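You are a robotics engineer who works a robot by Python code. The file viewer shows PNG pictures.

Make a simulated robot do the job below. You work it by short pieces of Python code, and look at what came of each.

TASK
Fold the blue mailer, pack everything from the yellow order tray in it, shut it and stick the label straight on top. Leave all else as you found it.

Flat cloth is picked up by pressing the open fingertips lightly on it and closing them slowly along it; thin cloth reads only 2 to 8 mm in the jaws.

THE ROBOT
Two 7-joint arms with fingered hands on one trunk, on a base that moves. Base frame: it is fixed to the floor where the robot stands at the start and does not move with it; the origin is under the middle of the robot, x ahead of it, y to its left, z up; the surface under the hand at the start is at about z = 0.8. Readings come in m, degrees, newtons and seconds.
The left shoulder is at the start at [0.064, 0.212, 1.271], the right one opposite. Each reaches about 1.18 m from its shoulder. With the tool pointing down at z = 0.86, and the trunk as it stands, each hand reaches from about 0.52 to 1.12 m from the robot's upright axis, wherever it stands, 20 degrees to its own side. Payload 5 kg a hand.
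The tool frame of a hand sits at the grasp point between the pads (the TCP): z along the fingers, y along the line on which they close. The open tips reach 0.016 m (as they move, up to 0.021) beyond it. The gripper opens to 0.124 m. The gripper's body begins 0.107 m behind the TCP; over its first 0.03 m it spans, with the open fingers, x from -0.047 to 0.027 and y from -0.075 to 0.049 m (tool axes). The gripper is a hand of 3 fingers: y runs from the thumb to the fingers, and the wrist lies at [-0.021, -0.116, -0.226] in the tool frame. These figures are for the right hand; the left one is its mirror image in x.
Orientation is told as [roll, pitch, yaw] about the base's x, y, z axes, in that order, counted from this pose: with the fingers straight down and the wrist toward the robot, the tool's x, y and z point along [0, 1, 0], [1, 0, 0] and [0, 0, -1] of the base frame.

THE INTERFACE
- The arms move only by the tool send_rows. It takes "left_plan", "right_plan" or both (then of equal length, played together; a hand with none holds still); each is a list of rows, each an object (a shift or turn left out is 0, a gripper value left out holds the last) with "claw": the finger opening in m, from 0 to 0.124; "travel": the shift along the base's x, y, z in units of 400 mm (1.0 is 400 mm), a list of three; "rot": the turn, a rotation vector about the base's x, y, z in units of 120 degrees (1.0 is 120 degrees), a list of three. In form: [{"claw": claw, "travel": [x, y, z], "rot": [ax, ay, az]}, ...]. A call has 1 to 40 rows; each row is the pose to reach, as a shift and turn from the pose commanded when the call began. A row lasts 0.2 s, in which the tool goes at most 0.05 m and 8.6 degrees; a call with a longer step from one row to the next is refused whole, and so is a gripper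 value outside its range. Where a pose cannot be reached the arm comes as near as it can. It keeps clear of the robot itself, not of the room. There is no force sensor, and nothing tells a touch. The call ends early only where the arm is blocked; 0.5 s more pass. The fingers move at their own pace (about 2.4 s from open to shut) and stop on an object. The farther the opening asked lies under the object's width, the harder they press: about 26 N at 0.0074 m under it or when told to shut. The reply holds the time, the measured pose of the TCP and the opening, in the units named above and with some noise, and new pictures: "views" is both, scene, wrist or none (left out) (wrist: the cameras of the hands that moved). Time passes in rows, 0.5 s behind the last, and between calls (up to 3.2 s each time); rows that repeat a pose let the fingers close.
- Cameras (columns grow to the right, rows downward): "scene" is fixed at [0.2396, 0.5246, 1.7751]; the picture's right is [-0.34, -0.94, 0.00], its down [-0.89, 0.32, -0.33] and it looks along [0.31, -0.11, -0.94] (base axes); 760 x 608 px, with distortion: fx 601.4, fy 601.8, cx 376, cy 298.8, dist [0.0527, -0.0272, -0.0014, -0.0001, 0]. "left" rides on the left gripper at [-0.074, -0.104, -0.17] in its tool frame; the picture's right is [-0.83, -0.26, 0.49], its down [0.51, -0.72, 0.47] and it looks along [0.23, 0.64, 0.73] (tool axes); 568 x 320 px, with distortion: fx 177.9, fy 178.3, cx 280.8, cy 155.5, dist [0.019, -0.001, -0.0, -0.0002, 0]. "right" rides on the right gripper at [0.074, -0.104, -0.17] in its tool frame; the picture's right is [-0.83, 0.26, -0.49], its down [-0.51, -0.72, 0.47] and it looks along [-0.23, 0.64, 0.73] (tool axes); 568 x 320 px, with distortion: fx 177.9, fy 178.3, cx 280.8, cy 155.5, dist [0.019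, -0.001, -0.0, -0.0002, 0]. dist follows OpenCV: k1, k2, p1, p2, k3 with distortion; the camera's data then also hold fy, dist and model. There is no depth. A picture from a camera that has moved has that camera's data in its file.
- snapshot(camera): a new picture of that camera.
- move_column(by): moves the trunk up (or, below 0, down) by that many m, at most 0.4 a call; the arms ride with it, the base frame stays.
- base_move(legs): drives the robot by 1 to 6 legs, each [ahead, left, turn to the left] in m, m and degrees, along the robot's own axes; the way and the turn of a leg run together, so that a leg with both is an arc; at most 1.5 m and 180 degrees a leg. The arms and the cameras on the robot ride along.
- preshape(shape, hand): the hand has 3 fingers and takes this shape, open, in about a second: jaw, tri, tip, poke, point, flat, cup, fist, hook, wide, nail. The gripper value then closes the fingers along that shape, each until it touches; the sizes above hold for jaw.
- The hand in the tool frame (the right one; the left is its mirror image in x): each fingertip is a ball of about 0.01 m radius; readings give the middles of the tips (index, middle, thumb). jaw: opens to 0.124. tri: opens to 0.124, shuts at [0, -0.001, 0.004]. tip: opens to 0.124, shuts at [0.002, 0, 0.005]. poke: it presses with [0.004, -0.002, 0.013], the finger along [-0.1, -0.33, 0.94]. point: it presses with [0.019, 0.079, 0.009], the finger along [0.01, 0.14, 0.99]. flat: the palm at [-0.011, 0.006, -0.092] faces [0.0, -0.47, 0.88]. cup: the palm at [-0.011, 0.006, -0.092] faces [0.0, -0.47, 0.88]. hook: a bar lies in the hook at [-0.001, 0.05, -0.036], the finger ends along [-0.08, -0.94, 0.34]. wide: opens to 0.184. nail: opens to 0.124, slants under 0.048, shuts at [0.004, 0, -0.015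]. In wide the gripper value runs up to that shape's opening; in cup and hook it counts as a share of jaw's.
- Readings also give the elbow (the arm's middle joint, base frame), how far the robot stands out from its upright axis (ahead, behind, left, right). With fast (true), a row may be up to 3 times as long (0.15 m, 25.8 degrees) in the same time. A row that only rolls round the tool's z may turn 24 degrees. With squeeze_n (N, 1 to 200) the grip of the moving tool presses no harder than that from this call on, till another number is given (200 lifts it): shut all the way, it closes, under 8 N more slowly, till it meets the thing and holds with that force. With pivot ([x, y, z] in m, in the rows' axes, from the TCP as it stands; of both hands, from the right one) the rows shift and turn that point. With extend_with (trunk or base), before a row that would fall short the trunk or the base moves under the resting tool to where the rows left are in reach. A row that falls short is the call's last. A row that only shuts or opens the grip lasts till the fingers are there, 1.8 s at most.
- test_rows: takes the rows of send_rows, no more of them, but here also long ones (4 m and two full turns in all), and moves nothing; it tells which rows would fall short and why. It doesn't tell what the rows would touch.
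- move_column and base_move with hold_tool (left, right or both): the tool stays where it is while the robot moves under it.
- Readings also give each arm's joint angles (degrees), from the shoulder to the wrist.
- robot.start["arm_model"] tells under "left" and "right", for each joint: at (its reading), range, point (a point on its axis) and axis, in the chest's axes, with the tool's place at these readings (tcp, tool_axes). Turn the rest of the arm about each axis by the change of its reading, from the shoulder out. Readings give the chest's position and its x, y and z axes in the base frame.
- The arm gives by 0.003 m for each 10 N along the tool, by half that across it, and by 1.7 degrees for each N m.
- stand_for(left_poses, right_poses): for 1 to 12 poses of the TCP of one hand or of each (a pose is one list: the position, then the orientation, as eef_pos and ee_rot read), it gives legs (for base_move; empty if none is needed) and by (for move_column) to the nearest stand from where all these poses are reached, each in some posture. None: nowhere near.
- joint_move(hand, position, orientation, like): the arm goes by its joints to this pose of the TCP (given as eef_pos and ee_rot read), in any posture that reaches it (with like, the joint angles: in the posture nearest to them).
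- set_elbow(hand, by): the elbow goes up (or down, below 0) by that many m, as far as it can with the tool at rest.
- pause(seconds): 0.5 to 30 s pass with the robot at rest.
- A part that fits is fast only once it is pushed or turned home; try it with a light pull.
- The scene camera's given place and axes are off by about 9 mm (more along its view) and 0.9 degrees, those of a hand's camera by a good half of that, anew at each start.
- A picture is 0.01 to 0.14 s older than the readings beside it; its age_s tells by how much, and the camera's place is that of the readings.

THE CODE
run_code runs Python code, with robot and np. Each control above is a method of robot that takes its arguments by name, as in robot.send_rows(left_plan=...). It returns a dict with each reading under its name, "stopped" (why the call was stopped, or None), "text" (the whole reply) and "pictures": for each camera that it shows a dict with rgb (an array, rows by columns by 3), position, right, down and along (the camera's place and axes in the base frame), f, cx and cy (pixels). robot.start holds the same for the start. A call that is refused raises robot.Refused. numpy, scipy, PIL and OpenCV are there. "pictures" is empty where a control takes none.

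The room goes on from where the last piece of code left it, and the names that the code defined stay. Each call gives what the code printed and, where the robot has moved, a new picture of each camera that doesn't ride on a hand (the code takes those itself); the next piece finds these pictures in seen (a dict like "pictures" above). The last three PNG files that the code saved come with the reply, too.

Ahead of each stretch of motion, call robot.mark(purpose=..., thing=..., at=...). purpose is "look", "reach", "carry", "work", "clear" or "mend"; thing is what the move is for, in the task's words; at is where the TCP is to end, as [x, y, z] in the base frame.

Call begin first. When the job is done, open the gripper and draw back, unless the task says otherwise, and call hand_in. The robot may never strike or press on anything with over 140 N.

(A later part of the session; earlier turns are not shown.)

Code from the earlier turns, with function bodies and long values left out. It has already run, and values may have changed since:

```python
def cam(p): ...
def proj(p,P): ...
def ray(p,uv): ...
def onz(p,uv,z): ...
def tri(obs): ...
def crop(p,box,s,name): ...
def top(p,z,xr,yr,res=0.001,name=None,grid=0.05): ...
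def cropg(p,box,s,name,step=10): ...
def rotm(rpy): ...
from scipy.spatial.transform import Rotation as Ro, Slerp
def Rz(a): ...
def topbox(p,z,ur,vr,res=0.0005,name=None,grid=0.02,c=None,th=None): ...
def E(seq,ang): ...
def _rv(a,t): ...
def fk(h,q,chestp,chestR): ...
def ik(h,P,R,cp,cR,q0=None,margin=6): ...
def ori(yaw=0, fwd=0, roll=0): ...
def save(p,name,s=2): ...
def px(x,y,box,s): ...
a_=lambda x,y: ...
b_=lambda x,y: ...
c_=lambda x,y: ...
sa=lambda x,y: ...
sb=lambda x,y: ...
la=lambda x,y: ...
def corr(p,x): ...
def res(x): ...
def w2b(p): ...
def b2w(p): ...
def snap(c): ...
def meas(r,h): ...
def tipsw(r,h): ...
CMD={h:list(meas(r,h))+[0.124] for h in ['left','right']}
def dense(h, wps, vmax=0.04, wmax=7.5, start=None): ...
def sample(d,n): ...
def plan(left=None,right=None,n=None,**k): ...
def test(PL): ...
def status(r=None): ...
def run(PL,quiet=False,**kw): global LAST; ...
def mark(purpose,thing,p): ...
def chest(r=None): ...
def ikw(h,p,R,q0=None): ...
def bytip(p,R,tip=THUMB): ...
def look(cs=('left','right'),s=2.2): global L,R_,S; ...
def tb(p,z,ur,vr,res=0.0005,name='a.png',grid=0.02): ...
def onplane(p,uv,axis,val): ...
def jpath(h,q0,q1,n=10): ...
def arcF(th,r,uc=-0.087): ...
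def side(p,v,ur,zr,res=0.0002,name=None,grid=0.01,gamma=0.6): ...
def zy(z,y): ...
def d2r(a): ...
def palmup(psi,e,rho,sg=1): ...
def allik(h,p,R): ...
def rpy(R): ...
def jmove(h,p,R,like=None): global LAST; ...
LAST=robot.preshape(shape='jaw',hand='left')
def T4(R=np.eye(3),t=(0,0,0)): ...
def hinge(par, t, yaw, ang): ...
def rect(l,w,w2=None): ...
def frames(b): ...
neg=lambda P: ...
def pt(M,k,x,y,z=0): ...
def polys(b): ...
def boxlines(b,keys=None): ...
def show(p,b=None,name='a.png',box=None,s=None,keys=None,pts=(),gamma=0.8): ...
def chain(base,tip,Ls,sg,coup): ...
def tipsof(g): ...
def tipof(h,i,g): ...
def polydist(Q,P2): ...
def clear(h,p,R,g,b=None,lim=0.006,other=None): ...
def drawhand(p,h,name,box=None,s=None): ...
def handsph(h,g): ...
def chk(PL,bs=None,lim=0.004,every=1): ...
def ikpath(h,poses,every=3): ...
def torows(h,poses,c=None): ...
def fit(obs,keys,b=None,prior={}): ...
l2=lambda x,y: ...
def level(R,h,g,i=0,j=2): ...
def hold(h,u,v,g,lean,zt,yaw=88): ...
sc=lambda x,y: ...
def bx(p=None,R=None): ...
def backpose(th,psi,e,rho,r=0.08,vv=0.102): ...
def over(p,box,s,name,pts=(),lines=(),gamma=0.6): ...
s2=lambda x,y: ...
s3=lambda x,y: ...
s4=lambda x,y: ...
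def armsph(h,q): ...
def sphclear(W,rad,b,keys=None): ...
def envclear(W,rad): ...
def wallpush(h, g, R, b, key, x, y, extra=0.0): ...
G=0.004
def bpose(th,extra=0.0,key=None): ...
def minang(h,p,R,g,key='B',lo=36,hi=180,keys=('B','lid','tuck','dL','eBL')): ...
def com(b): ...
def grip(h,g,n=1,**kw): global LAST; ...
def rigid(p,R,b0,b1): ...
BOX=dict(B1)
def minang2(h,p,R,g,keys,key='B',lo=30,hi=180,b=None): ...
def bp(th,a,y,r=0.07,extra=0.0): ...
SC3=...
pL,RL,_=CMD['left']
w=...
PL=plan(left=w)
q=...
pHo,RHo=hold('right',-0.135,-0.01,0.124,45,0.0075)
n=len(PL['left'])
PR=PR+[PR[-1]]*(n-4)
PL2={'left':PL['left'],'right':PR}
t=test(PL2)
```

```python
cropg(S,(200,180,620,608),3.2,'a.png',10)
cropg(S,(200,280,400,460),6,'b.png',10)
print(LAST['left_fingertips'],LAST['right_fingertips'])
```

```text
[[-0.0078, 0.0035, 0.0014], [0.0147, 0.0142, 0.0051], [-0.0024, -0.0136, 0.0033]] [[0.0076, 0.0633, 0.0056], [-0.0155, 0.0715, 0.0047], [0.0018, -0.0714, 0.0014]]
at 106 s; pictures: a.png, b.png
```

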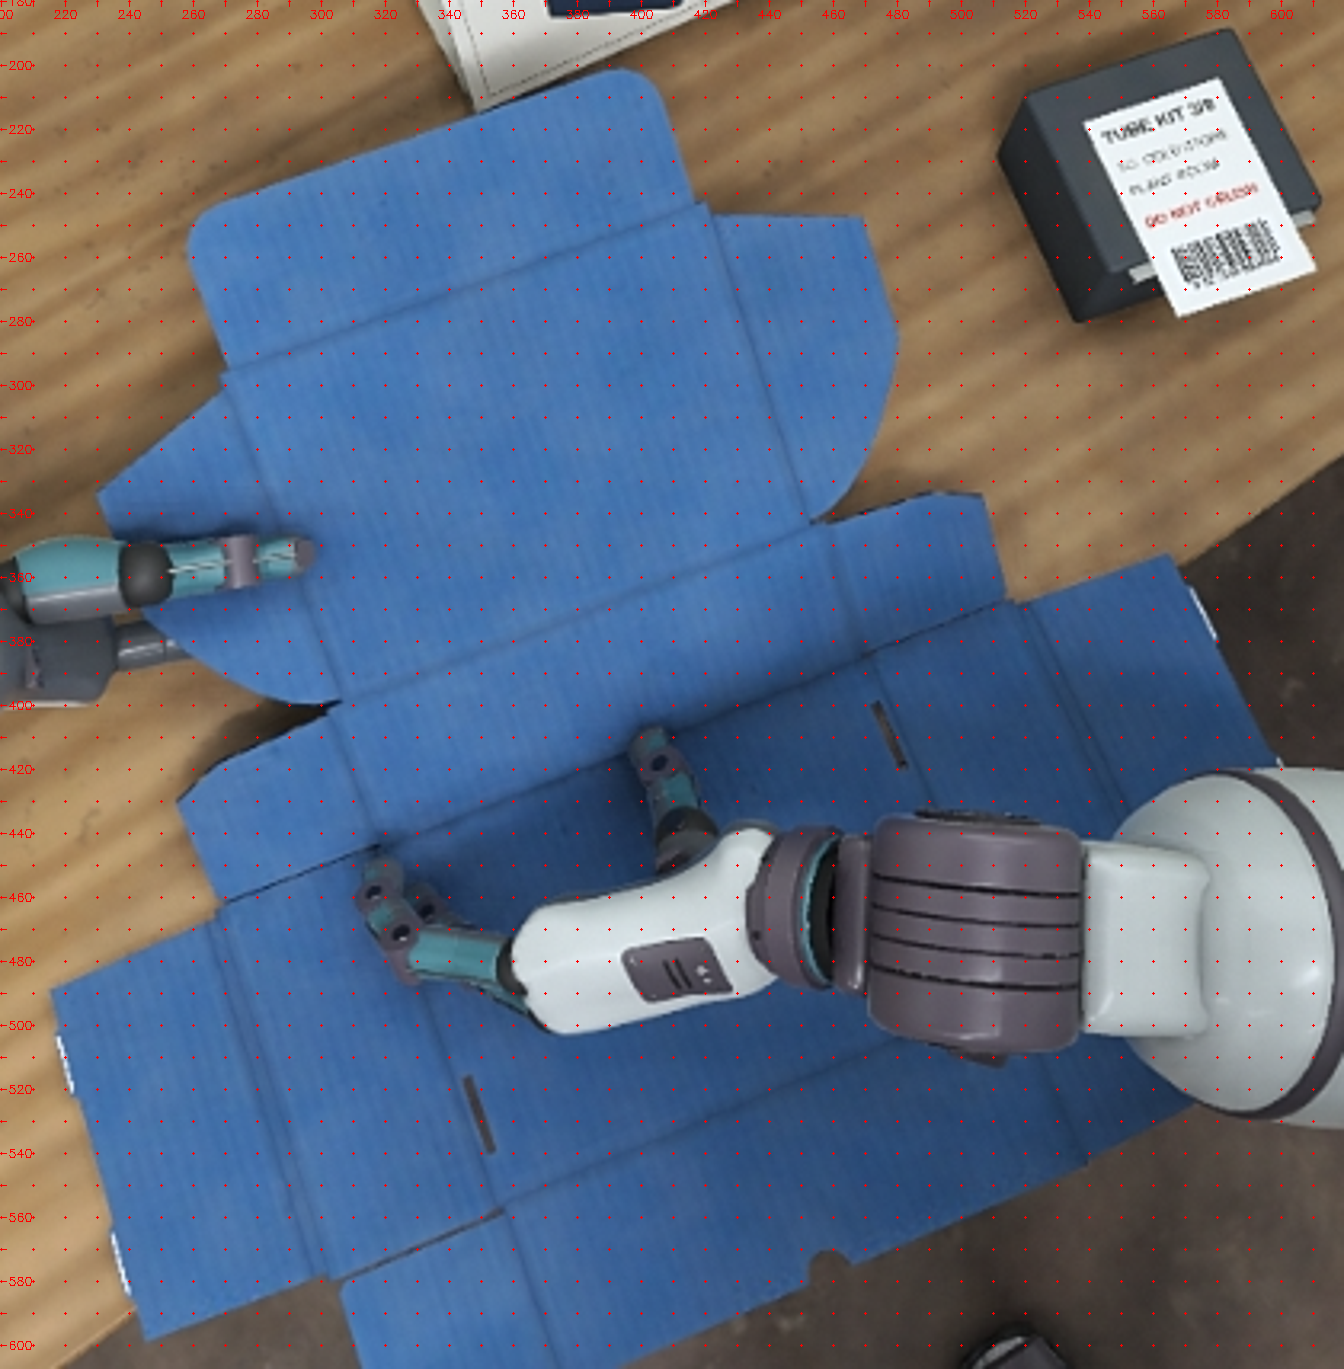

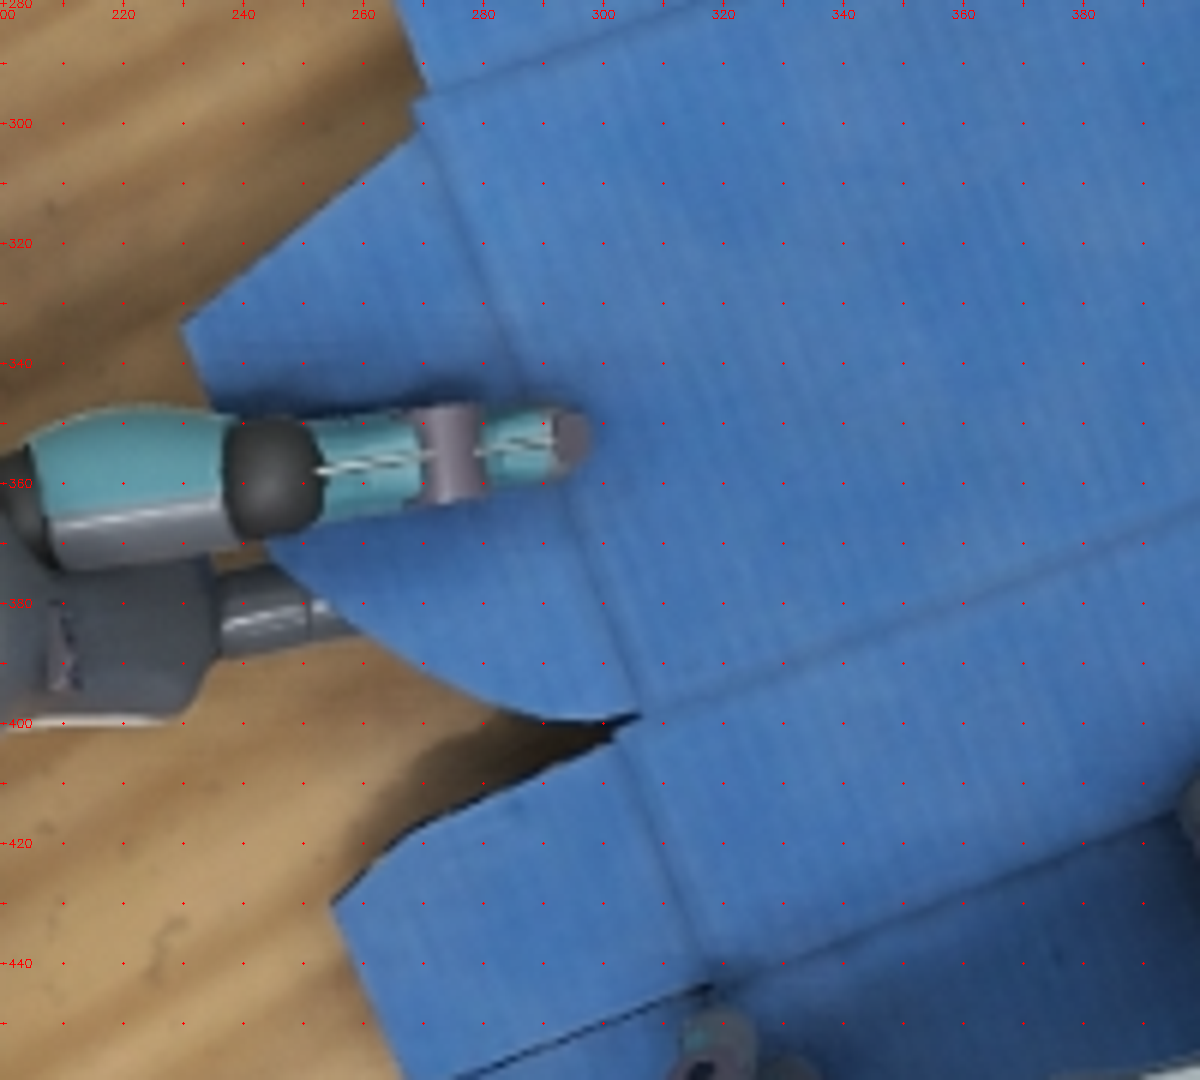

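```python
f=lambda x,y:px(x,y,(200,180),3.2)
obs=[(S,('base',0.087,0.132),f(378,846)),(S,('base',0.087,-0.132),f(872,655)),(S,('base',-0.087,0.132),f(503,1212)),
(S,('iR',0.078,0.081),f(1171,555)),(S,('iL',0.078,-0.081),f(52,992)),(S,('iL',0.078,0.081),f(146,1341)),
(S,('lid',0.169,0.122),f(221,375)),(S,('lid',0.169,-0.122),f(707,203)),(S,('B',0.08,0.1295),f(328,714)),(S,('B',0.08,-0.1295),f(826,524)),
(S,('dL',0.071,-0.137),f(97,494)),(S,('dR',0.071,0.137),f(862,217))]
b=fit(obs,['u','v','yaw','B','lid','dL'],dict(BOX,u=-0.2,v=-0.08,yaw=-12))
show(S,b,'a.png'); show(L,b,'b.png'); show(R_,b,'c.png')
print(com(b))
M=frames(b); T=tipsw(LAST,'left'); print(((T-M['dL'][:3,3])@M['dL'][:3,:3]).round(4)); print(((T-M['lid'][:3,3])@M['lid'][:3,:3]).round(4))
```

```text
{'u': -0.2188, 'v': -0.0516, 'yaw': -13.0, 'B': 38.3, 'lid': -10.4, 'dL': 2.7} res [0.7 2.3 1.6 2.5 1.5 2.  1.2 1.1 1.3 0.7 1.3 1.2]
[-0.14485084 -0.06872741  0.03605399]
[[ 0.001  -0.0805 -0.0081]
 [ 0.0004 -0.0553 -0.0093]
 [ 0.0001 -0.0819  0.0098]]
[[ 0.0805  0.1234 -0.0081]
 [ 0.0553  0.1228 -0.0093]
 [ 0.0819  0.1217  0.0098]]
at 106 s; pictures: a.png, b.png, c.png
```

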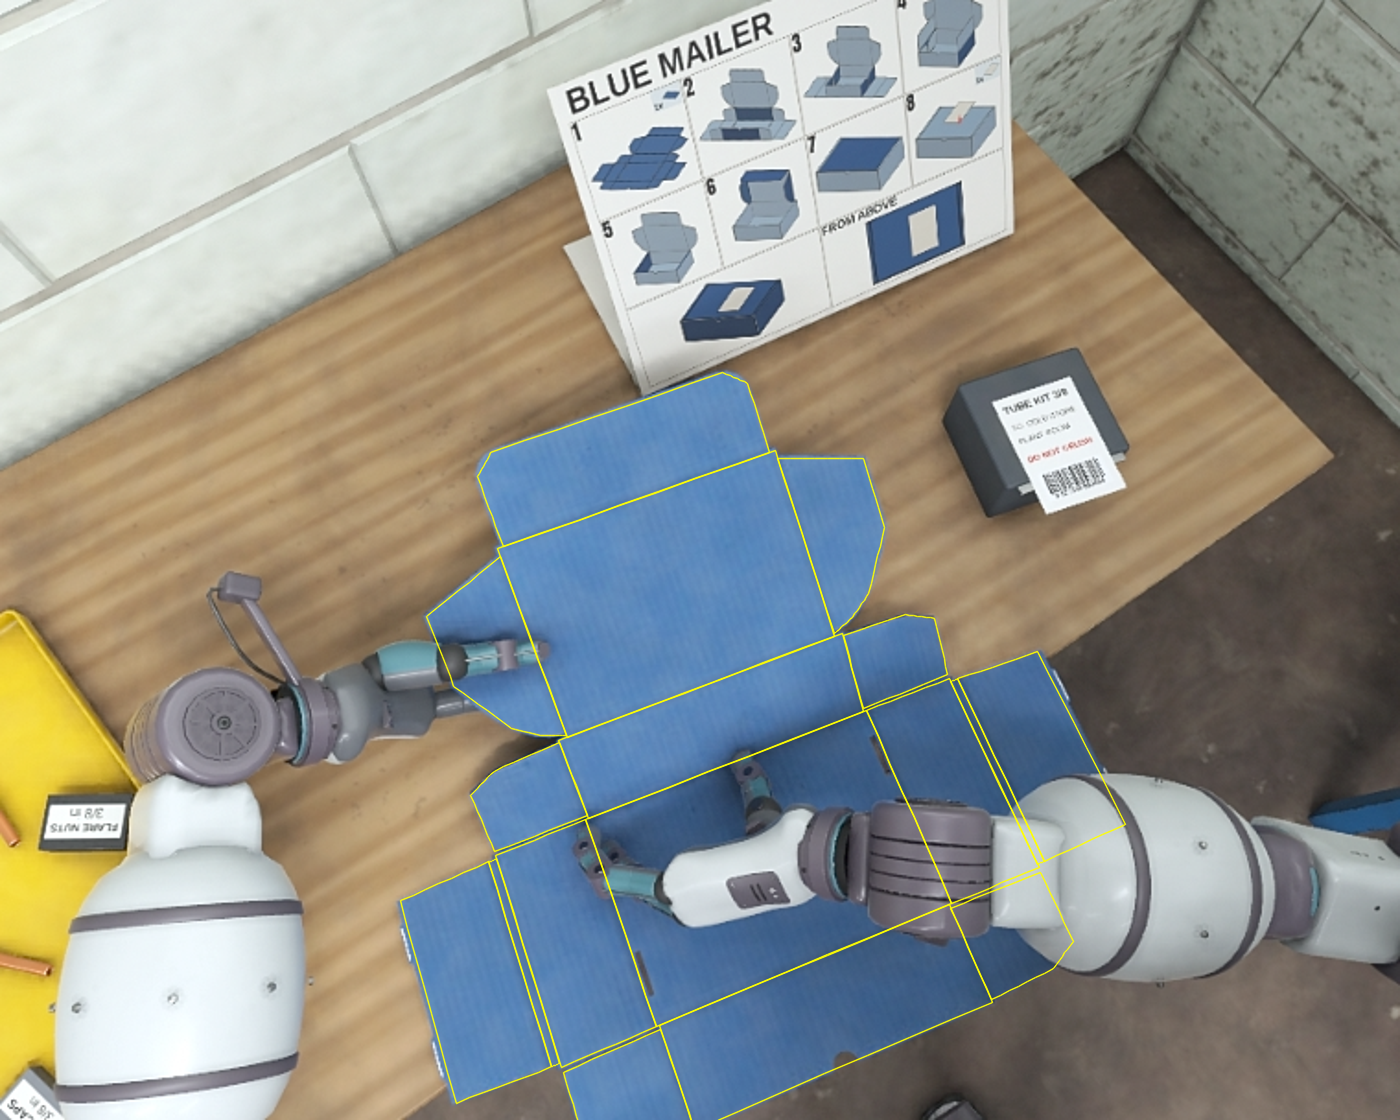

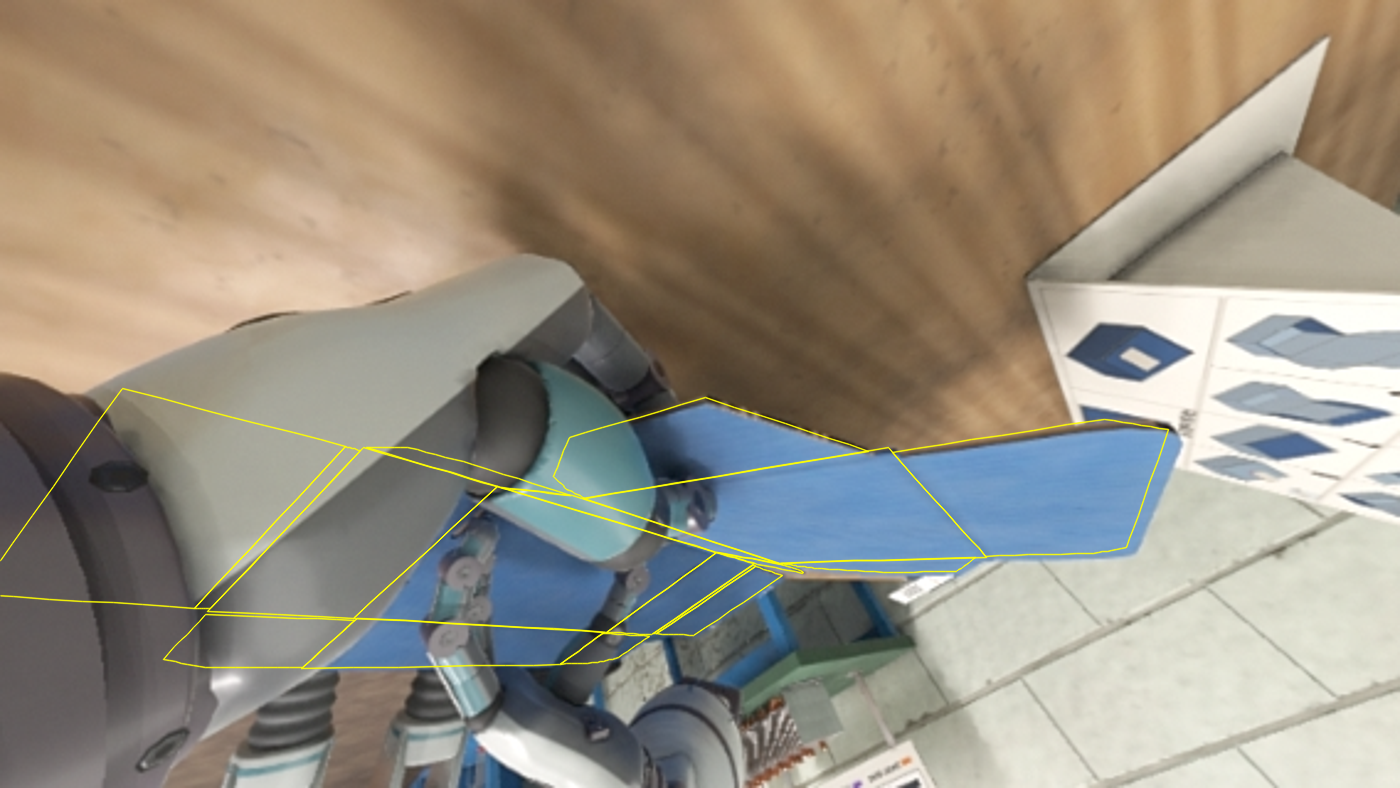

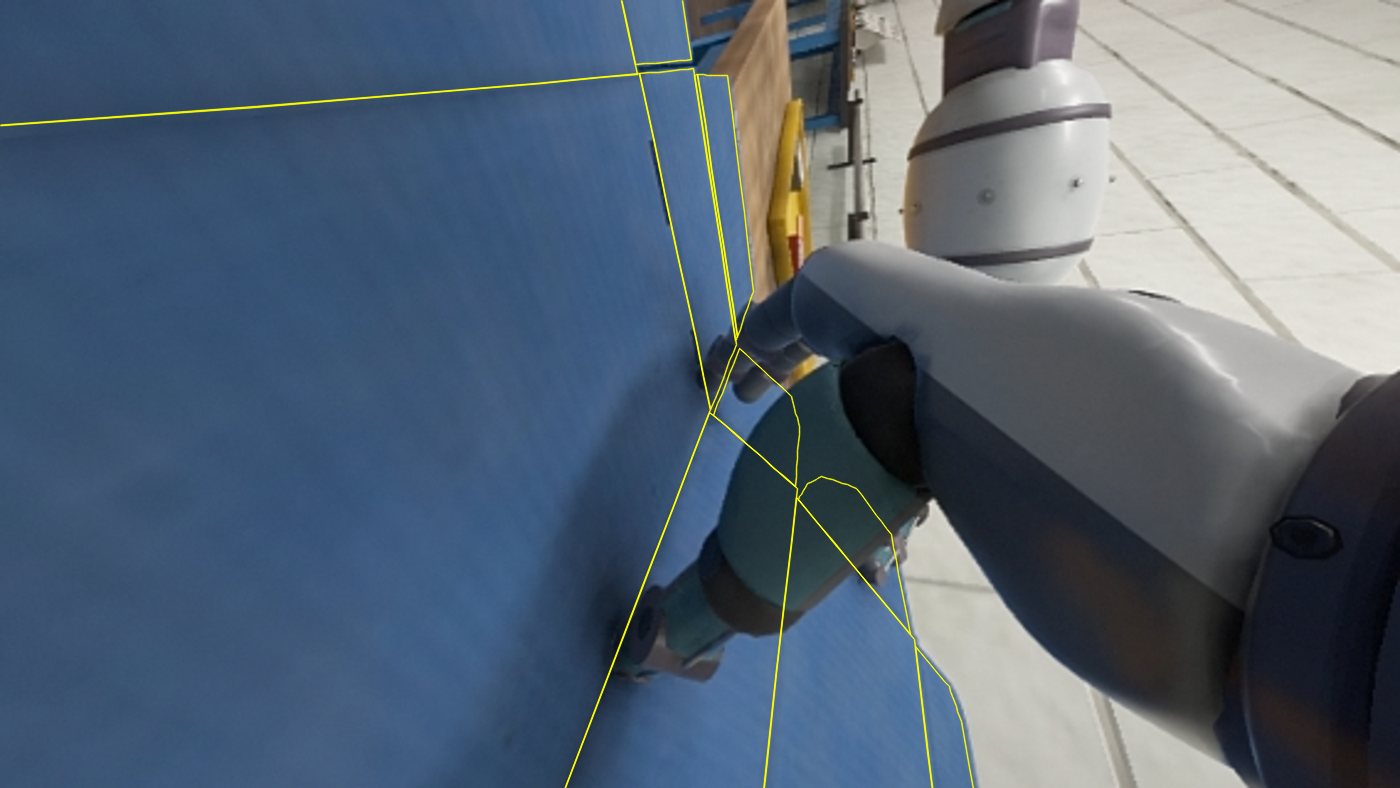

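```python
BOX=dict(b)
pm,Rm=meas(LAST,'left'); Ml=frames(BOX)['lid']
Rrel=Ml[:3,:3].T@Rm; print(Rrel.round(2))
Rrel2=zy([Rrel[0,2],Rrel[1,2],0],[0,0,-1]); print(Rrel2.round(2))
tipm=(T[0]*0.33+T[1]*0.17+T[2]*0.5); prel=(tipm-Ml[:3,3])@Ml[:3,:3]; prel[2]=0; print(prel)
def onlid(bb,Rr=Rrel2):
    Mq=frames(bb)['lid']; R=Mq[:3,:3]@Rr; return pt({'l':Mq},'l',*prel)-R@np.array([0,0,0.004]),R
B1=dict(BOX,u=-0.11,v=-0.01,yaw=0,B=39,lid=0,dL=0)
Bm=dict(BOX,u=-0.19,v=-0.04,yaw=-10,B=39,lid=-4,dL=0)
pA,RA=onlid(Bm,Ro.from_matrix(np.array([Rrel,Rrel2])).mean().as_matrix()); pB,RB=onlid(B1)
pr,Rr,gr=CMD['right']; pH2,RH2=hold('right',-0.135,-0.01,0.124,45,0.03)
PLb=plan(left=[(pA,RA,0,0.012),(pB,RB,0,0.014)])['left']
Lft=[(CMD['left'][0],CMD['left'][1],0.0)]*2+PLb
Rg=sample(dense('right',[(pH2+[-0.008,0,0],RH2,0.124)]),2); Rg+= [Rg[-1]]*(len(Lft)-2)
PL={'left':Lft,'right':Rg}; print(len(Lft),pB.round(3))
t=test(PL)
if 'every row is in reach' in t['text']:
    mark('mend','blue mailer',pB)
    r=run(PL); BOX=dict(B1)
    look(()); show(S,BOX,'a.png'); show(L,BOX,'b.png')
```

```text
[[-0.92 -0.38 -0.13]
 [ 0.12  0.03 -0.99]
 [ 0.38 -0.92  0.02]]
[[-0.99  0.   -0.13]
 [ 0.13  0.   -0.99]
 [ 0.   -1.    0.  ]]
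[0.0768975 0.1224208 0.       ]
12 [0.099 0.116 0.1  ]
every row is in reach
left fingertips at the last pose, as now bent (base frame): [[0.56, 0.685, 0.901], [0.548, 0.683, 0.879], [0.543, 0.682, 0.91]]
right fingertips at the last pose, as now bent (base frame): [[0.332, 0.566, 0.829], [0.346, 0.579, 0.847], [0.364, 0.437, 0.831]]
["left joints allow a turn about the tool's z of: [130.0, -90.0]", "right joints allow a turn about the tool's z of: [50.0, -230.0]"]
t 111.2 stopped None
left pos [0.0994 0.116  0.1004] err mm [ 0.1 -0.4  0.3] rot err [ 0.2  0.1 -0.1] w 0.0031 q [64.6, 40.0, -40.8, 78.5, 100.8, -57.2, 70.8] elbow [-0.39  0.48  0.2 ]
   tips [[0.1106, 0.1124, 0.1013], [0.0936, 0.1136, 0.0842], [0.0942, 0.1129, 0.1102]]
right pos [-0.1417 -0.0084  0.0352] err mm [ 0.8  1.7 -0.6] rot err [ 0.2  0.  -0.1] w 0.1214 q [37.3, 32.0, -41.9, 128.2, 25.2, -54.7, -45.6] elbow [-0.54 -0.47  0.07]
   tips [[-0.142, 0.0611, 0.0298], [-0.1255, 0.0622, 0.0467], [-0.1426, -0.081, 0.0307]]
at 111 s; pictures: scene, a.png, b.png
```

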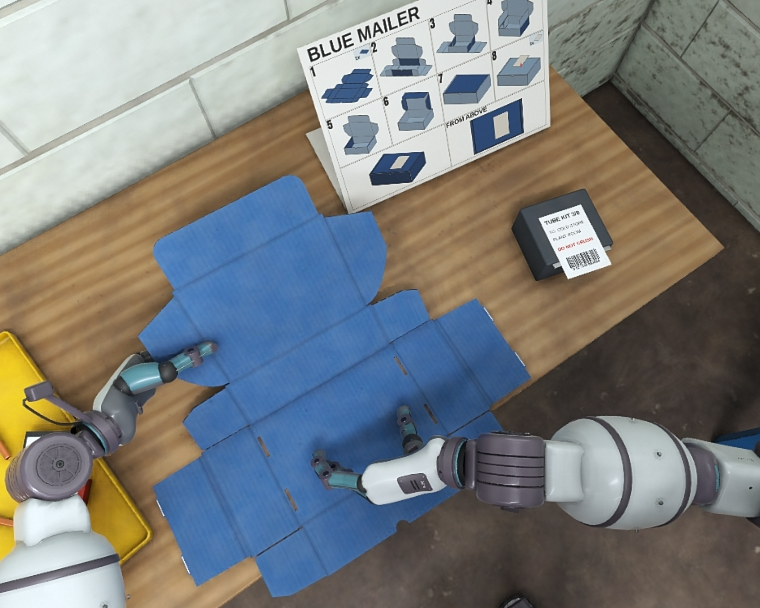

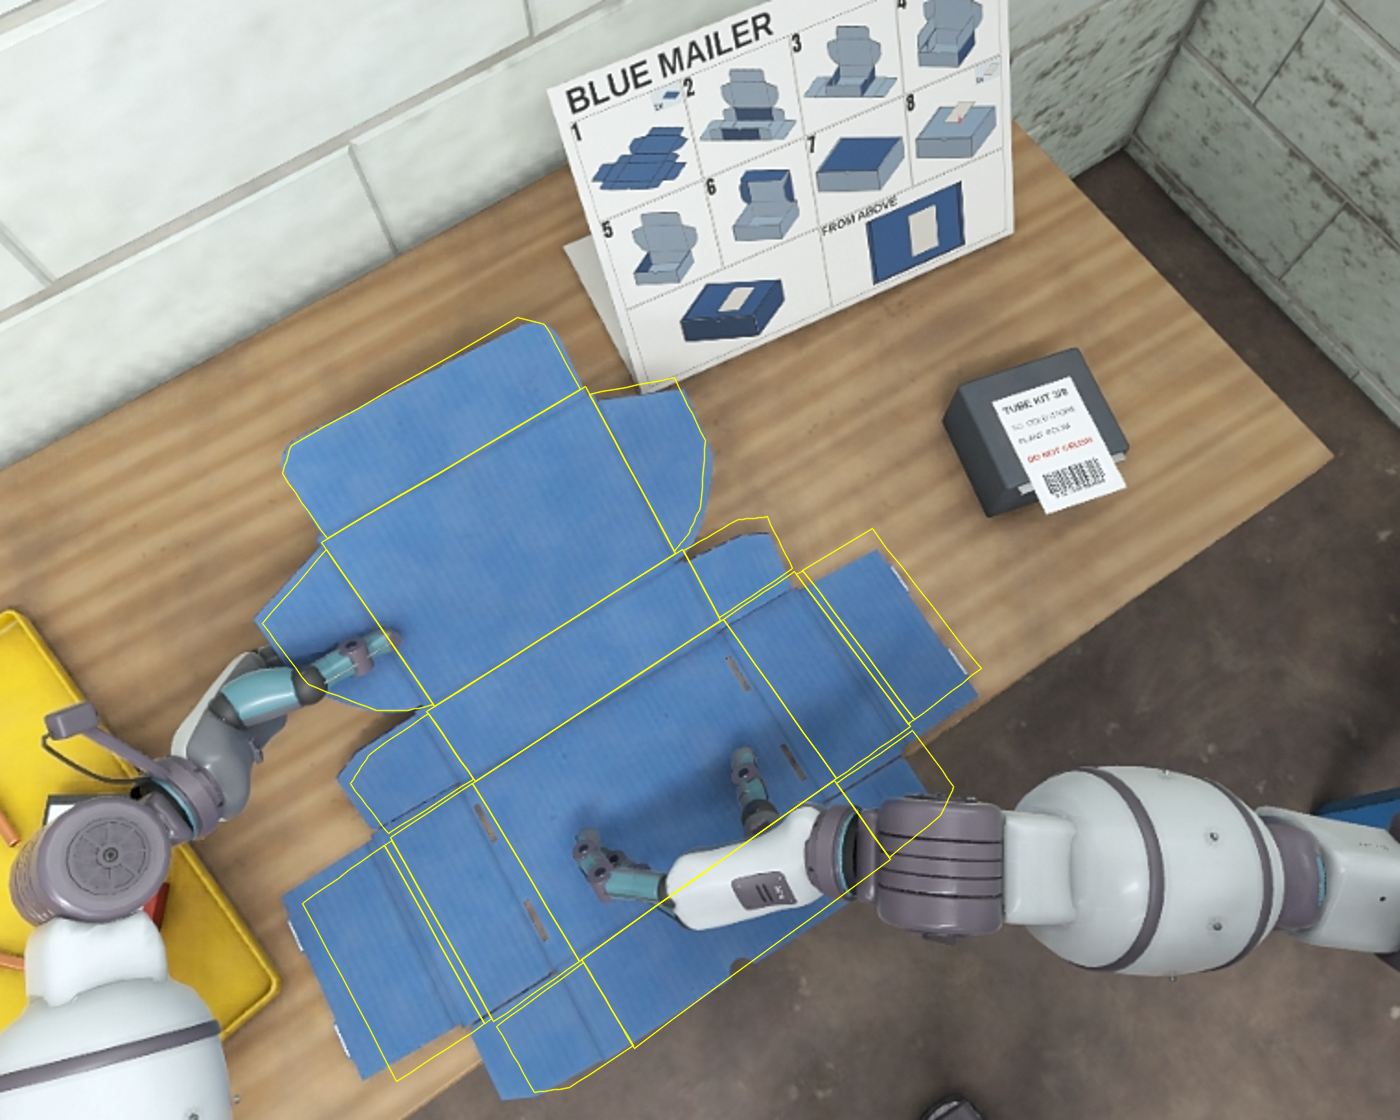

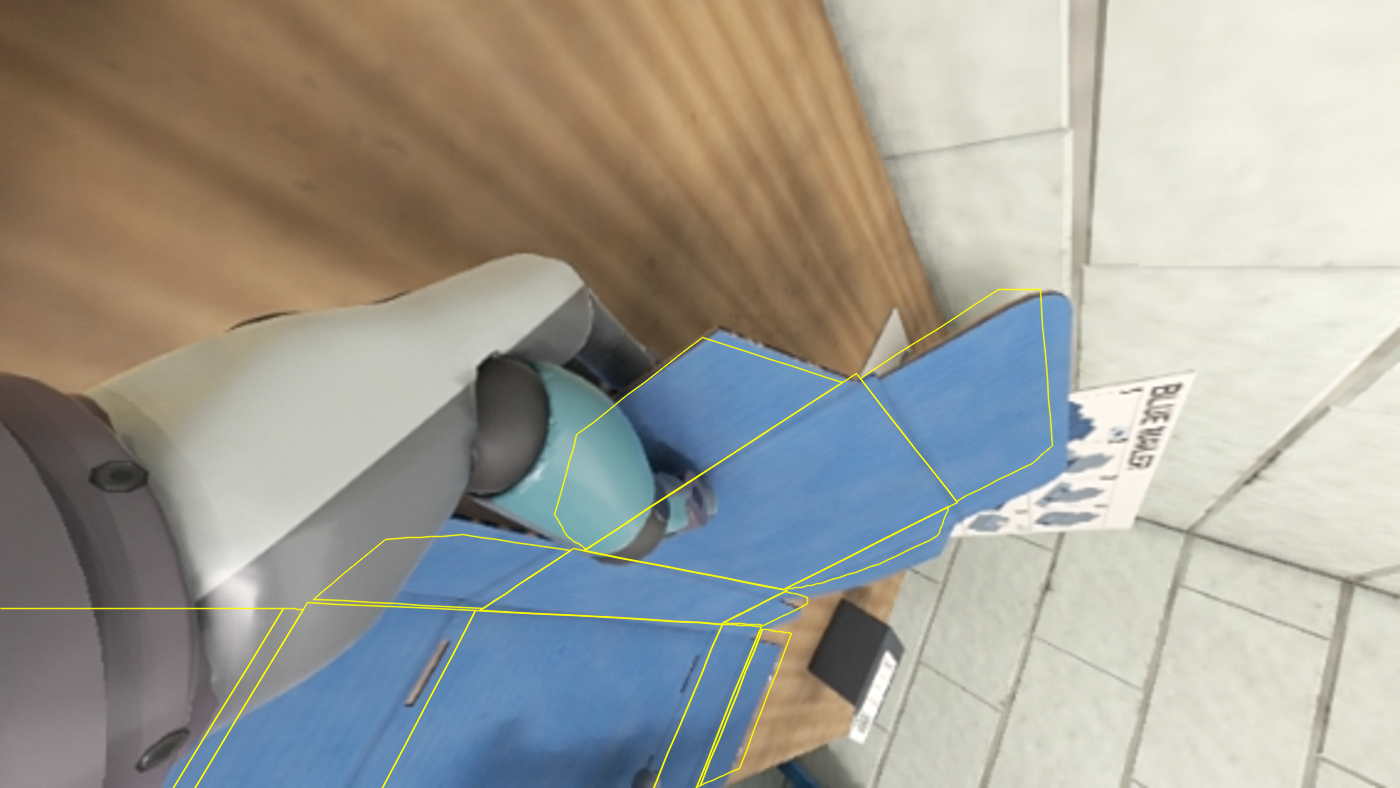

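```python
f=lambda x,y:px(x,y,(0,0),1400/760)
obs=[(S,('iR',0.078,0.081),f(877,550)),(S,('iR',0.078,-0.081),f(979,694)),(S,('iL',0.078,-0.081),f(283,892)),(S,('iL',0.078,0.081),f(361,1079)),(S,('dL',0.071,-0.137),f(255,619)),(S,('dR',0.071,0.137),f(684,392))]
BOX=fit(obs,['u','v','yaw','B'])
def inbox(p,R,b=None):
    b=BOX if b is None else b; Rz=E('z',b['yaw']); return np.array([b['u'],b['v'],0])+Rz@np.array(p,float),Rz@R
pHo,RHo=inbox(*hold('right',-0.015,0.005,0.124,45,0.0075)); print(pHo)
pL,RL,_=CMD['left']
Rg=sample(dense('right',[(pHo,RHo,0.124)]),3)
Lf=[(pL,RL,0.0)]*2+[(pL,RL,g) for g in (0.012,0.024,0.036,0.04)]
Lf+=sample(dense('left',[(pL-RL[:,2]*0.098+RL[:,1]*0.002,RL,0.04)],start=list(Lf[-1])),5)
Rg+=[Rg[-1]]*(len(Lf)-3)
PL={'left':Lf,'right':Rg}; chk(PL,lim=0.003)
t=test(PL)
if 'every row is in reach' in t['text']:
    mark('clear','blue mailer dust flap',Lf[-1][0])
    r=run(PL,squeeze_n=200)
    look(()); show(S,BOX,'a.png'); show(L,BOX,'b.png')
```

```text
{'u': -0.1104, 'v': 0.0054, 'yaw': -3.3, 'B': 42.1} res [1.7 2.6 0.7 2.1 0.7 1. ]
[-0.1246098   0.01118491  0.01326777]
0 {'left': {'lid': ('thumb', -7), 'dL': ('thumb', -6)}}
1 {'left': {'lid': ('thumb', -7), 'dL': ('thumb', -6)}, 'right': {'base': ('thumb', 0), 'table': ('thumb', 2)}}
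2 {'left': {'lid': ('thumb', -1), 'dL': ('thumb', 0)}, 'right': {'base': ('thumb', -7), 'table': ('thumb', -5)}}
3 {'right': {'base': ('thumb', -7), 'table': ('thumb', -5)}}
4 {'right': {'base': ('thumb', -7), 'table': ('thumb', -5)}}
5 {'right': {'base': ('thumb', -7), 'table': ('thumb', -5)}}
6 {'right': {'base': ('thumb', -7), 'table': ('thumb', -5)}}
7 {'right': {'base': ('thumb', -7), 'table': ('thumb', -5)}}
8 {'right': {'base': ('thumb', -7), 'table': ('thumb', -5)}}
9 {'right': {'base': ('thumb', -7), 'table': ('thumb', -5)}}
10 {'right': {'base': ('thumb', -7), 'table': ('thumb', -5)}}
every row is in reach
left fingertips at the last pose, as now bent (base frame): [[0.55, 0.782, 0.908], [0.532, 0.78, 0.89], [0.533, 0.779, 0.916]]
right fingertips at the last pose, as now bent (base frame): [[0.346, 0.6, 0.808], [0.362, 0.604, 0.825], [0.372, 0.461, 0.808]]
["left joints allow a turn about the tool's z of: [110.0, -80.0]", "right joints allow a turn about the tool's z of: [50.0, -240.0]"]
t 115.2 stopped None
left pos [0.1097 0.2145 0.1058] err mm [-0.5  0.9 -0.5] rot err [0.  0.  0.2] w 0.0406 q [65.3, 42.8, -37.0, 70.6, 106.7, -63.9, 61.8] elbow [-0.4   0.5   0.21]
   tips [[0.1335, 0.2084, 0.0874], [0.1145, 0.2125, 0.0735], [0.0894, 0.2115, 0.1301]]
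right pos [-0.1252  0.0122  0.0164] err mm [-0.6  1.   3.1] rot err [-0.6 -0.3 -0.1] w 0.1145 q [36.8, 27.1, -42.9, 124.3, 18.6, -55.4, -44.0] elbow [-0.54 -0.43  0.05]
   tips [[-0.1225, 0.0832, 0.0106], [-0.1051, 0.0819, 0.027], [-0.1298, -0.0583, 0.0123]]
at 115 s; pictures: scene, a.png, b.png
```

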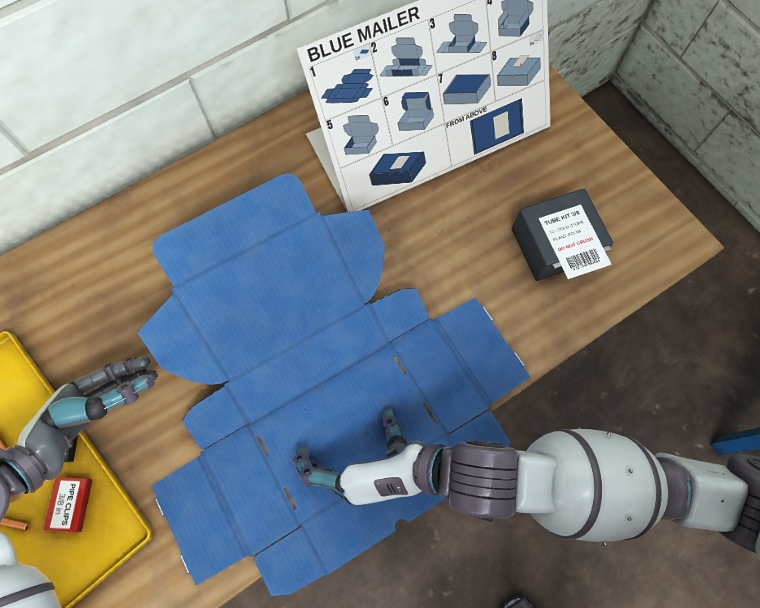

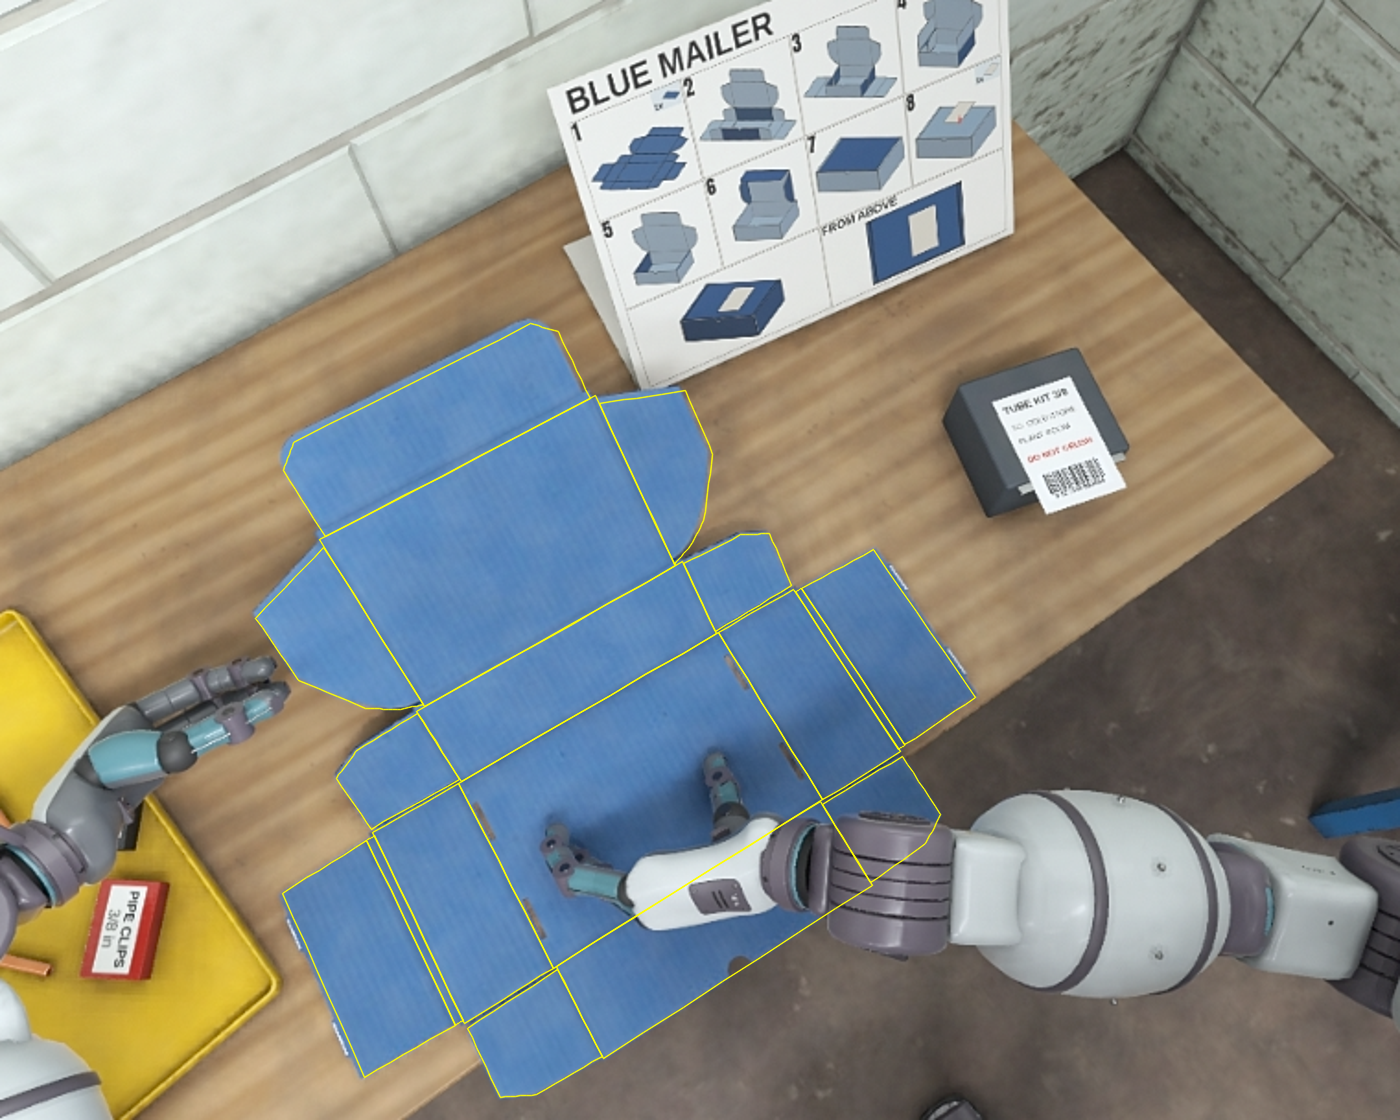

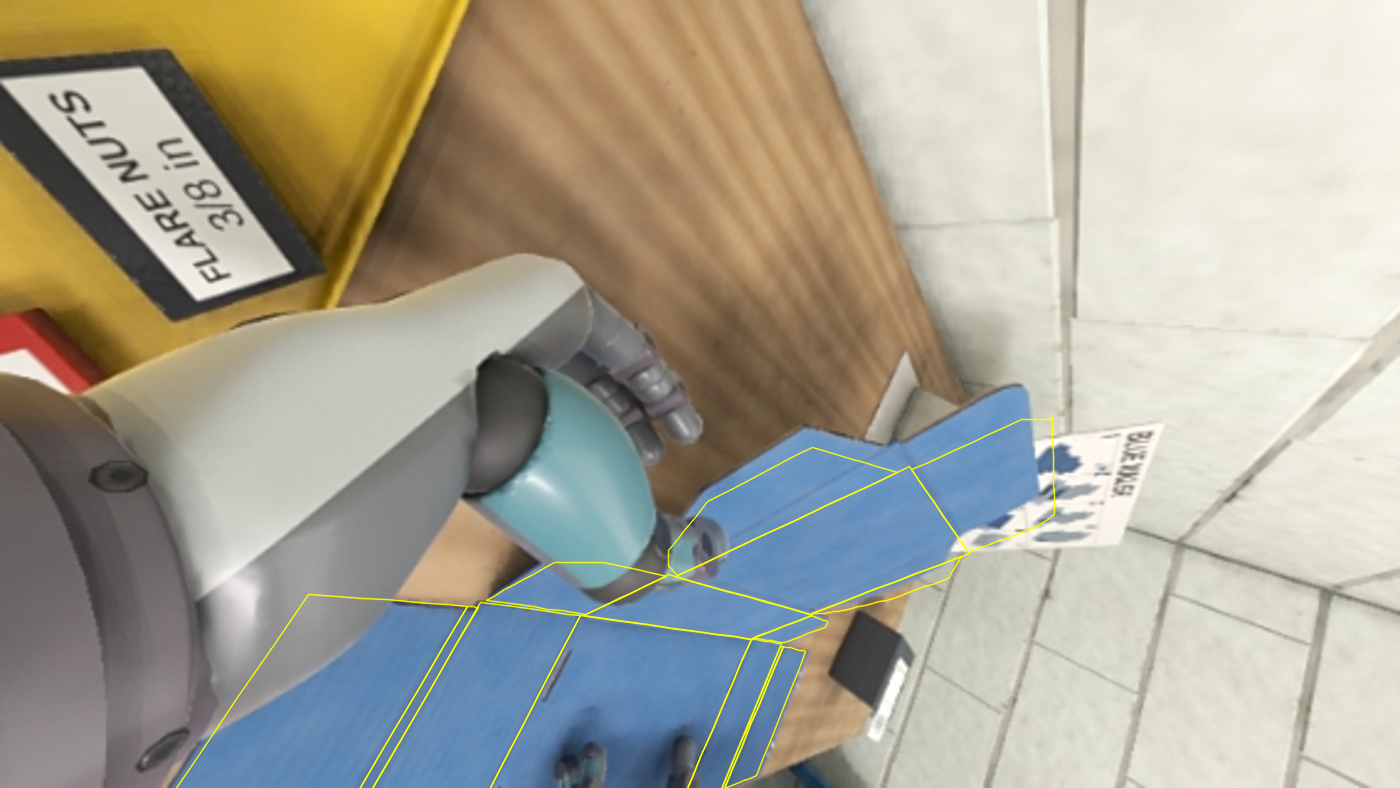

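```python
BOX['B']=38.5
def rel(p,a):  # given for the box at (-0.11,-0.01,0)
    return inbox(np.array(p)-[-0.11,-0.01,0],palmup(*a))
w=[(*rel([0.15,0.215,0.088],(-4,0,22)),0.014,0.025),
   (*rel([0.172,0.19,0.078],(-5,0,8)),G,0.03),
   (*rel([0.165,0.12,0.068],(-10,0,-8)),G,0.04),
   (*rel([0.125,0.055,0.061],(-15,0,-15)),G,0.03)]
PL=plan(left=w)
q=LAST['left_joint angles']
for i,(p,R,g) in enumerate(PL['left']):
    o=ikw('left',p,R,q); q=o[0]
    C,rad,nm=handsph('left',g); W=C@R.T+p; A,ra=armsph('left',q)
    print(i,p.round(3),round(g,3),'clr',{k:round(sphclear(W,rad,BOX,(k,)).min()*1000) for k in ['B','lid','tuck','dL','eBL']},'env',envclear(W,rad).min().round(3),'arm',sphclear(A,ra,BOX).min().round(3),envclear(A,ra).min().round(3),o[0],o[1])
pHo=pHo-[0,0,0.003]
PL['right']=[(pHo,RHo,0.124)]*len(PL['left'])
t=test(PL)
if 'every row is in reach' in t['text']:
    mark('reach','blue mailer back wall',PL['left'][-1][0])
    r=run(PL)
    look(()); show(S,BOX,'a.png'); show(L,BOX,'b.png')
```

```text
0 [0.129 0.214 0.1  ] 0.03 clr {'B': 109, 'lid': 85, 'tuck': 114, 'dL': 17, 'eBL': 79} env 0.018 arm 0.165 0.079 [ 67.  37. -32.  63. 102. -73.  65.] 0.0
1 [0.148 0.215 0.093] 0.021 clr {'B': 118, 'lid': 87, 'tuck': 108, 'dL': 16, 'eBL': 91} env 0.012 arm 0.175 0.091 [ 73.  35. -36.  54. 104. -77.  65.] 0.0
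2 [0.165 0.211 0.087] 0.013 clr {'B': 126, 'lid': 88, 'tuck': 105, 'dL': 25, 'eBL': 102} env 0.009 arm 0.164 0.089 [ 78.  31. -40.  44. 105. -82.  66.] 0.0
3 [0.175 0.199 0.082] 0.008 clr {'B': 125, 'lid': 81, 'tuck': 95, 'dL': 29, 'eBL': 107} env 0.015 arm 0.171 0.103 [ 83.  28. -44.  36. 105. -86.  68.] 0.0
4 [0.182 0.182 0.077] 0.004 clr {'B': 121, 'lid': 73, 'tuck': 86, 'dL': 31, 'eBL': 111} env 0.017 arm 0.164 0.103 [ 87.  23. -46.  25. 103. -91.  69.] 0.0
5 [0.177 0.154 0.073] 0.004 clr {'B': 106, 'lid': 54, 'tuck': 71, 'dL': 26, 'eBL': 104} env 0.015 arm 0.141 0.111 [ 91.  17. -45.  14.  98. -96.  69.] 0.0001
6 [0.173 0.125 0.069] 0.004 clr {'B': 97, 'lid': 43, 'tuck': 57, 'dL': 25, 'eBL': 98} env 0.013 arm 0.11 0.116 [ 93.  13. -45.   9.  95. -99.  72.] 0.0037
7 [0.159 0.101 0.066] 0.004 clr {'B': 83, 'lid': 30, 'tuck': 48, 'dL': 21, 'eBL': 85} env 0.011 arm 0.096 0.115 [  93.   12.  -47.    9.   97. -101.   74.] 0.0024
8 [0.144 0.079 0.063] 0.004 clr {'B': 68, 'lid': 21, 'tuck': 41, 'dL': 16, 'eBL': 73} env 0.01 arm 0.074 0.112 [  92.   12.  -54.   13.  102. -102.   77.] 0.0002
9 [0.128 0.057 0.061] 0.004 clr {'B': 54, 'lid': 12, 'tuck': 39, 'dL': 2, 'eBL': 64} env 0.008 arm 0.057 0.117 [  91.   14.  -62.   22.  110. -101.   83.] 0.0
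left hand would fall short: row 7, 8 (row 7: the arm is stretched; short by 0.022 m and 5.0 degrees; another posture of the arm reaches the last pose; with extend_with the robot looks for a place from which the rows are in reach)
left fingertips at the last pose, as now bent (base frame): [[0.593, 0.631, 0.831], [0.57, 0.633, 0.837], [0.6, 0.632, 0.891]]
right fingertips at the last pose, as now bent (base frame): [[0.345, 0.603, 0.805], [0.362, 0.604, 0.822], [0.371, 0.463, 0.807]]
at 117 s; pictures: scene
```

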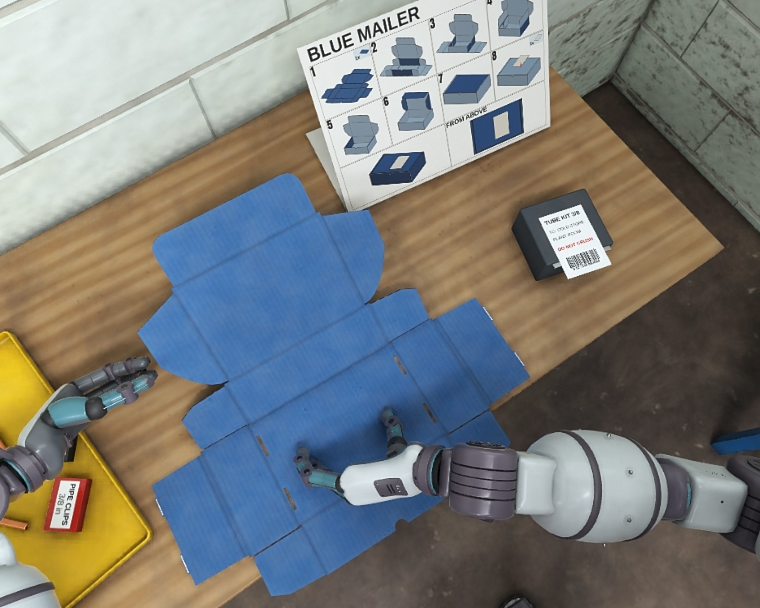

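```python
def evalL(PL,keys=('B','lid','tuck','dL','eBL'),h='left',b=None,every=1):
    q=LAST[h+'_joint angles']
    for i,(p,R,g) in enumerate(PL[h]):
        bb=BOX if b is None else (b(i) if callable(b) else b)
        o=ikw(h,p,R,q); q=o[0]
        if i%every and i!=len(PL[h])-1: continue
        C,rad,nm=handsph(h,g); W=C@R.T+p; A,ra=armsph(h,q)
        print(i,p.round(3),round(g,3),{k:round(sphclear(W,rad,bb,(k,)).min()*1000) for k in keys},'env',round(envclear(W,rad).min()*1000),'arm',round(sphclear(A,ra,bb).min()*1000),round(envclear(A,ra).min()*1000),o[0].astype(int),o[1])
w=[(*rel([0.145,0.213,0.09],(-1,0,22)),0.014,0.025),
   (*rel([0.157,0.185,0.078],(-1,0,8)),G,0.03),
   (*rel([0.148,0.12,0.068],(-5,0,-6)),G,0.04),
   (*rel([0.125,0.06,0.061],(-10,0,-14)),G,0.03)]
PL=plan(left=w); evalL(PL)
PL['right']=[(pHo,RHo,0.124)]*len(PL['left'])
t=test(PL)
if 'every row is in reach' in t['text']:
    mark('reach','blue mailer back wall',PL['left'][-1][0])
    r=run(PL)
    look(()); show(S,BOX,'a.png'); show(L,BOX,'b.png')
```

```text
0 [0.128 0.213 0.1  ] 0.03 {'B': 107, 'lid': 85, 'tuck': 114, 'dL': 17, 'eBL': 78} env 19 arm 162 76 [ 66  37 -31  64 101 -72  66] 0.0
1 [0.146 0.213 0.094] 0.02 {'B': 115, 'lid': 85, 'tuck': 107, 'dL': 14, 'eBL': 89} env 13 arm 173 86 [ 71  36 -35  57 103 -75  69] 0.0
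2 [0.159 0.208 0.088] 0.012 {'B': 119, 'lid': 83, 'tuck': 102, 'dL': 19, 'eBL': 96} env 12 arm 166 90 [ 75  33 -38  51 104 -78  72] 0.0
3 [0.164 0.194 0.082] 0.007 {'B': 112, 'lid': 74, 'tuck': 93, 'dL': 21, 'eBL': 96} env 19 arm 162 89 [ 78  32 -43  46 105 -81  76] 0.0
4 [0.165 0.173 0.076] 0.004 {'B': 102, 'lid': 60, 'tuck': 81, 'dL': 18, 'eBL': 94} env 16 arm 152 92 [ 81  29 -47  42 107 -84  80] 0.0
5 [0.159 0.142 0.071] 0.004 {'B': 86, 'lid': 40, 'tuck': 66, 'dL': 12, 'eBL': 86} env 13 arm 153 101 [ 84  27 -52  39 109 -87  84] 0.0
6 [0.151 0.113 0.067] 0.004 {'B': 75, 'lid': 27, 'tuck': 53, 'dL': 9, 'eBL': 76} env 11 arm 125 101 [ 86  24 -56  36 110 -91  87] 0.0
7 [0.14  0.087 0.064] 0.004 {'B': 64, 'lid': 17, 'tuck': 48, 'dL': 9, 'eBL': 67} env 10 arm 104 92 [ 86  23 -59  36 112 -92  89] 0.0
8 [0.128 0.062 0.061] 0.004 {'B': 53, 'lid': 10, 'tuck': 42, 'dL': 3, 'eBL': 61} env 8 arm 80 96 [ 87  21 -61  35 113 -94  91] 0.0
every row is in reach
left fingertips at the last pose, as now bent (base frame): [[0.593, 0.636, 0.831], [0.569, 0.636, 0.837], [0.599, 0.638, 0.891]]
right fingertips at the last pose, as now bent (base frame): [[0.344, 0.603, 0.805], [0.362, 0.604, 0.822], [0.371, 0.463, 0.807]]
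["left joints allow a turn about the tool's z of: [140.0, -10.0]", "right joints allow a turn about the tool's z of: [50.0, -240.0]"]
t 122.3 stopped None
left pos [0.1275 0.0635 0.0602] err mm [-0.7  1.8 -0.8] rot err [-0.  -0.2  0.2] w 0.0037 q [84.9, 19.3, -51.7, 34.5, 104.7, -96.6, 91.4] elbow [-0.25  0.32  0.26]
   tips [[0.1322, 0.0575, 0.0471], [0.109, 0.063, 0.0533], [0.1291, 0.0591, 0.0715]]
right pos [-0.1256  0.0131  0.0171] err mm [-1.   1.9  6.8] rot err [-0.3 -0.4 -0.5] w 0.1123 q [36.6, 26.8, -42.9, 124.3, 18.0, -55.4, -43.8] elbow [-0.54 -0.43  0.05]
   tips [[-0.1223, 0.0841, 0.0117], [-0.105, 0.0826, 0.0281], [-0.1301, -0.0578, 0.014]]
at 122 s; pictures: scene, a.png, b.png
```

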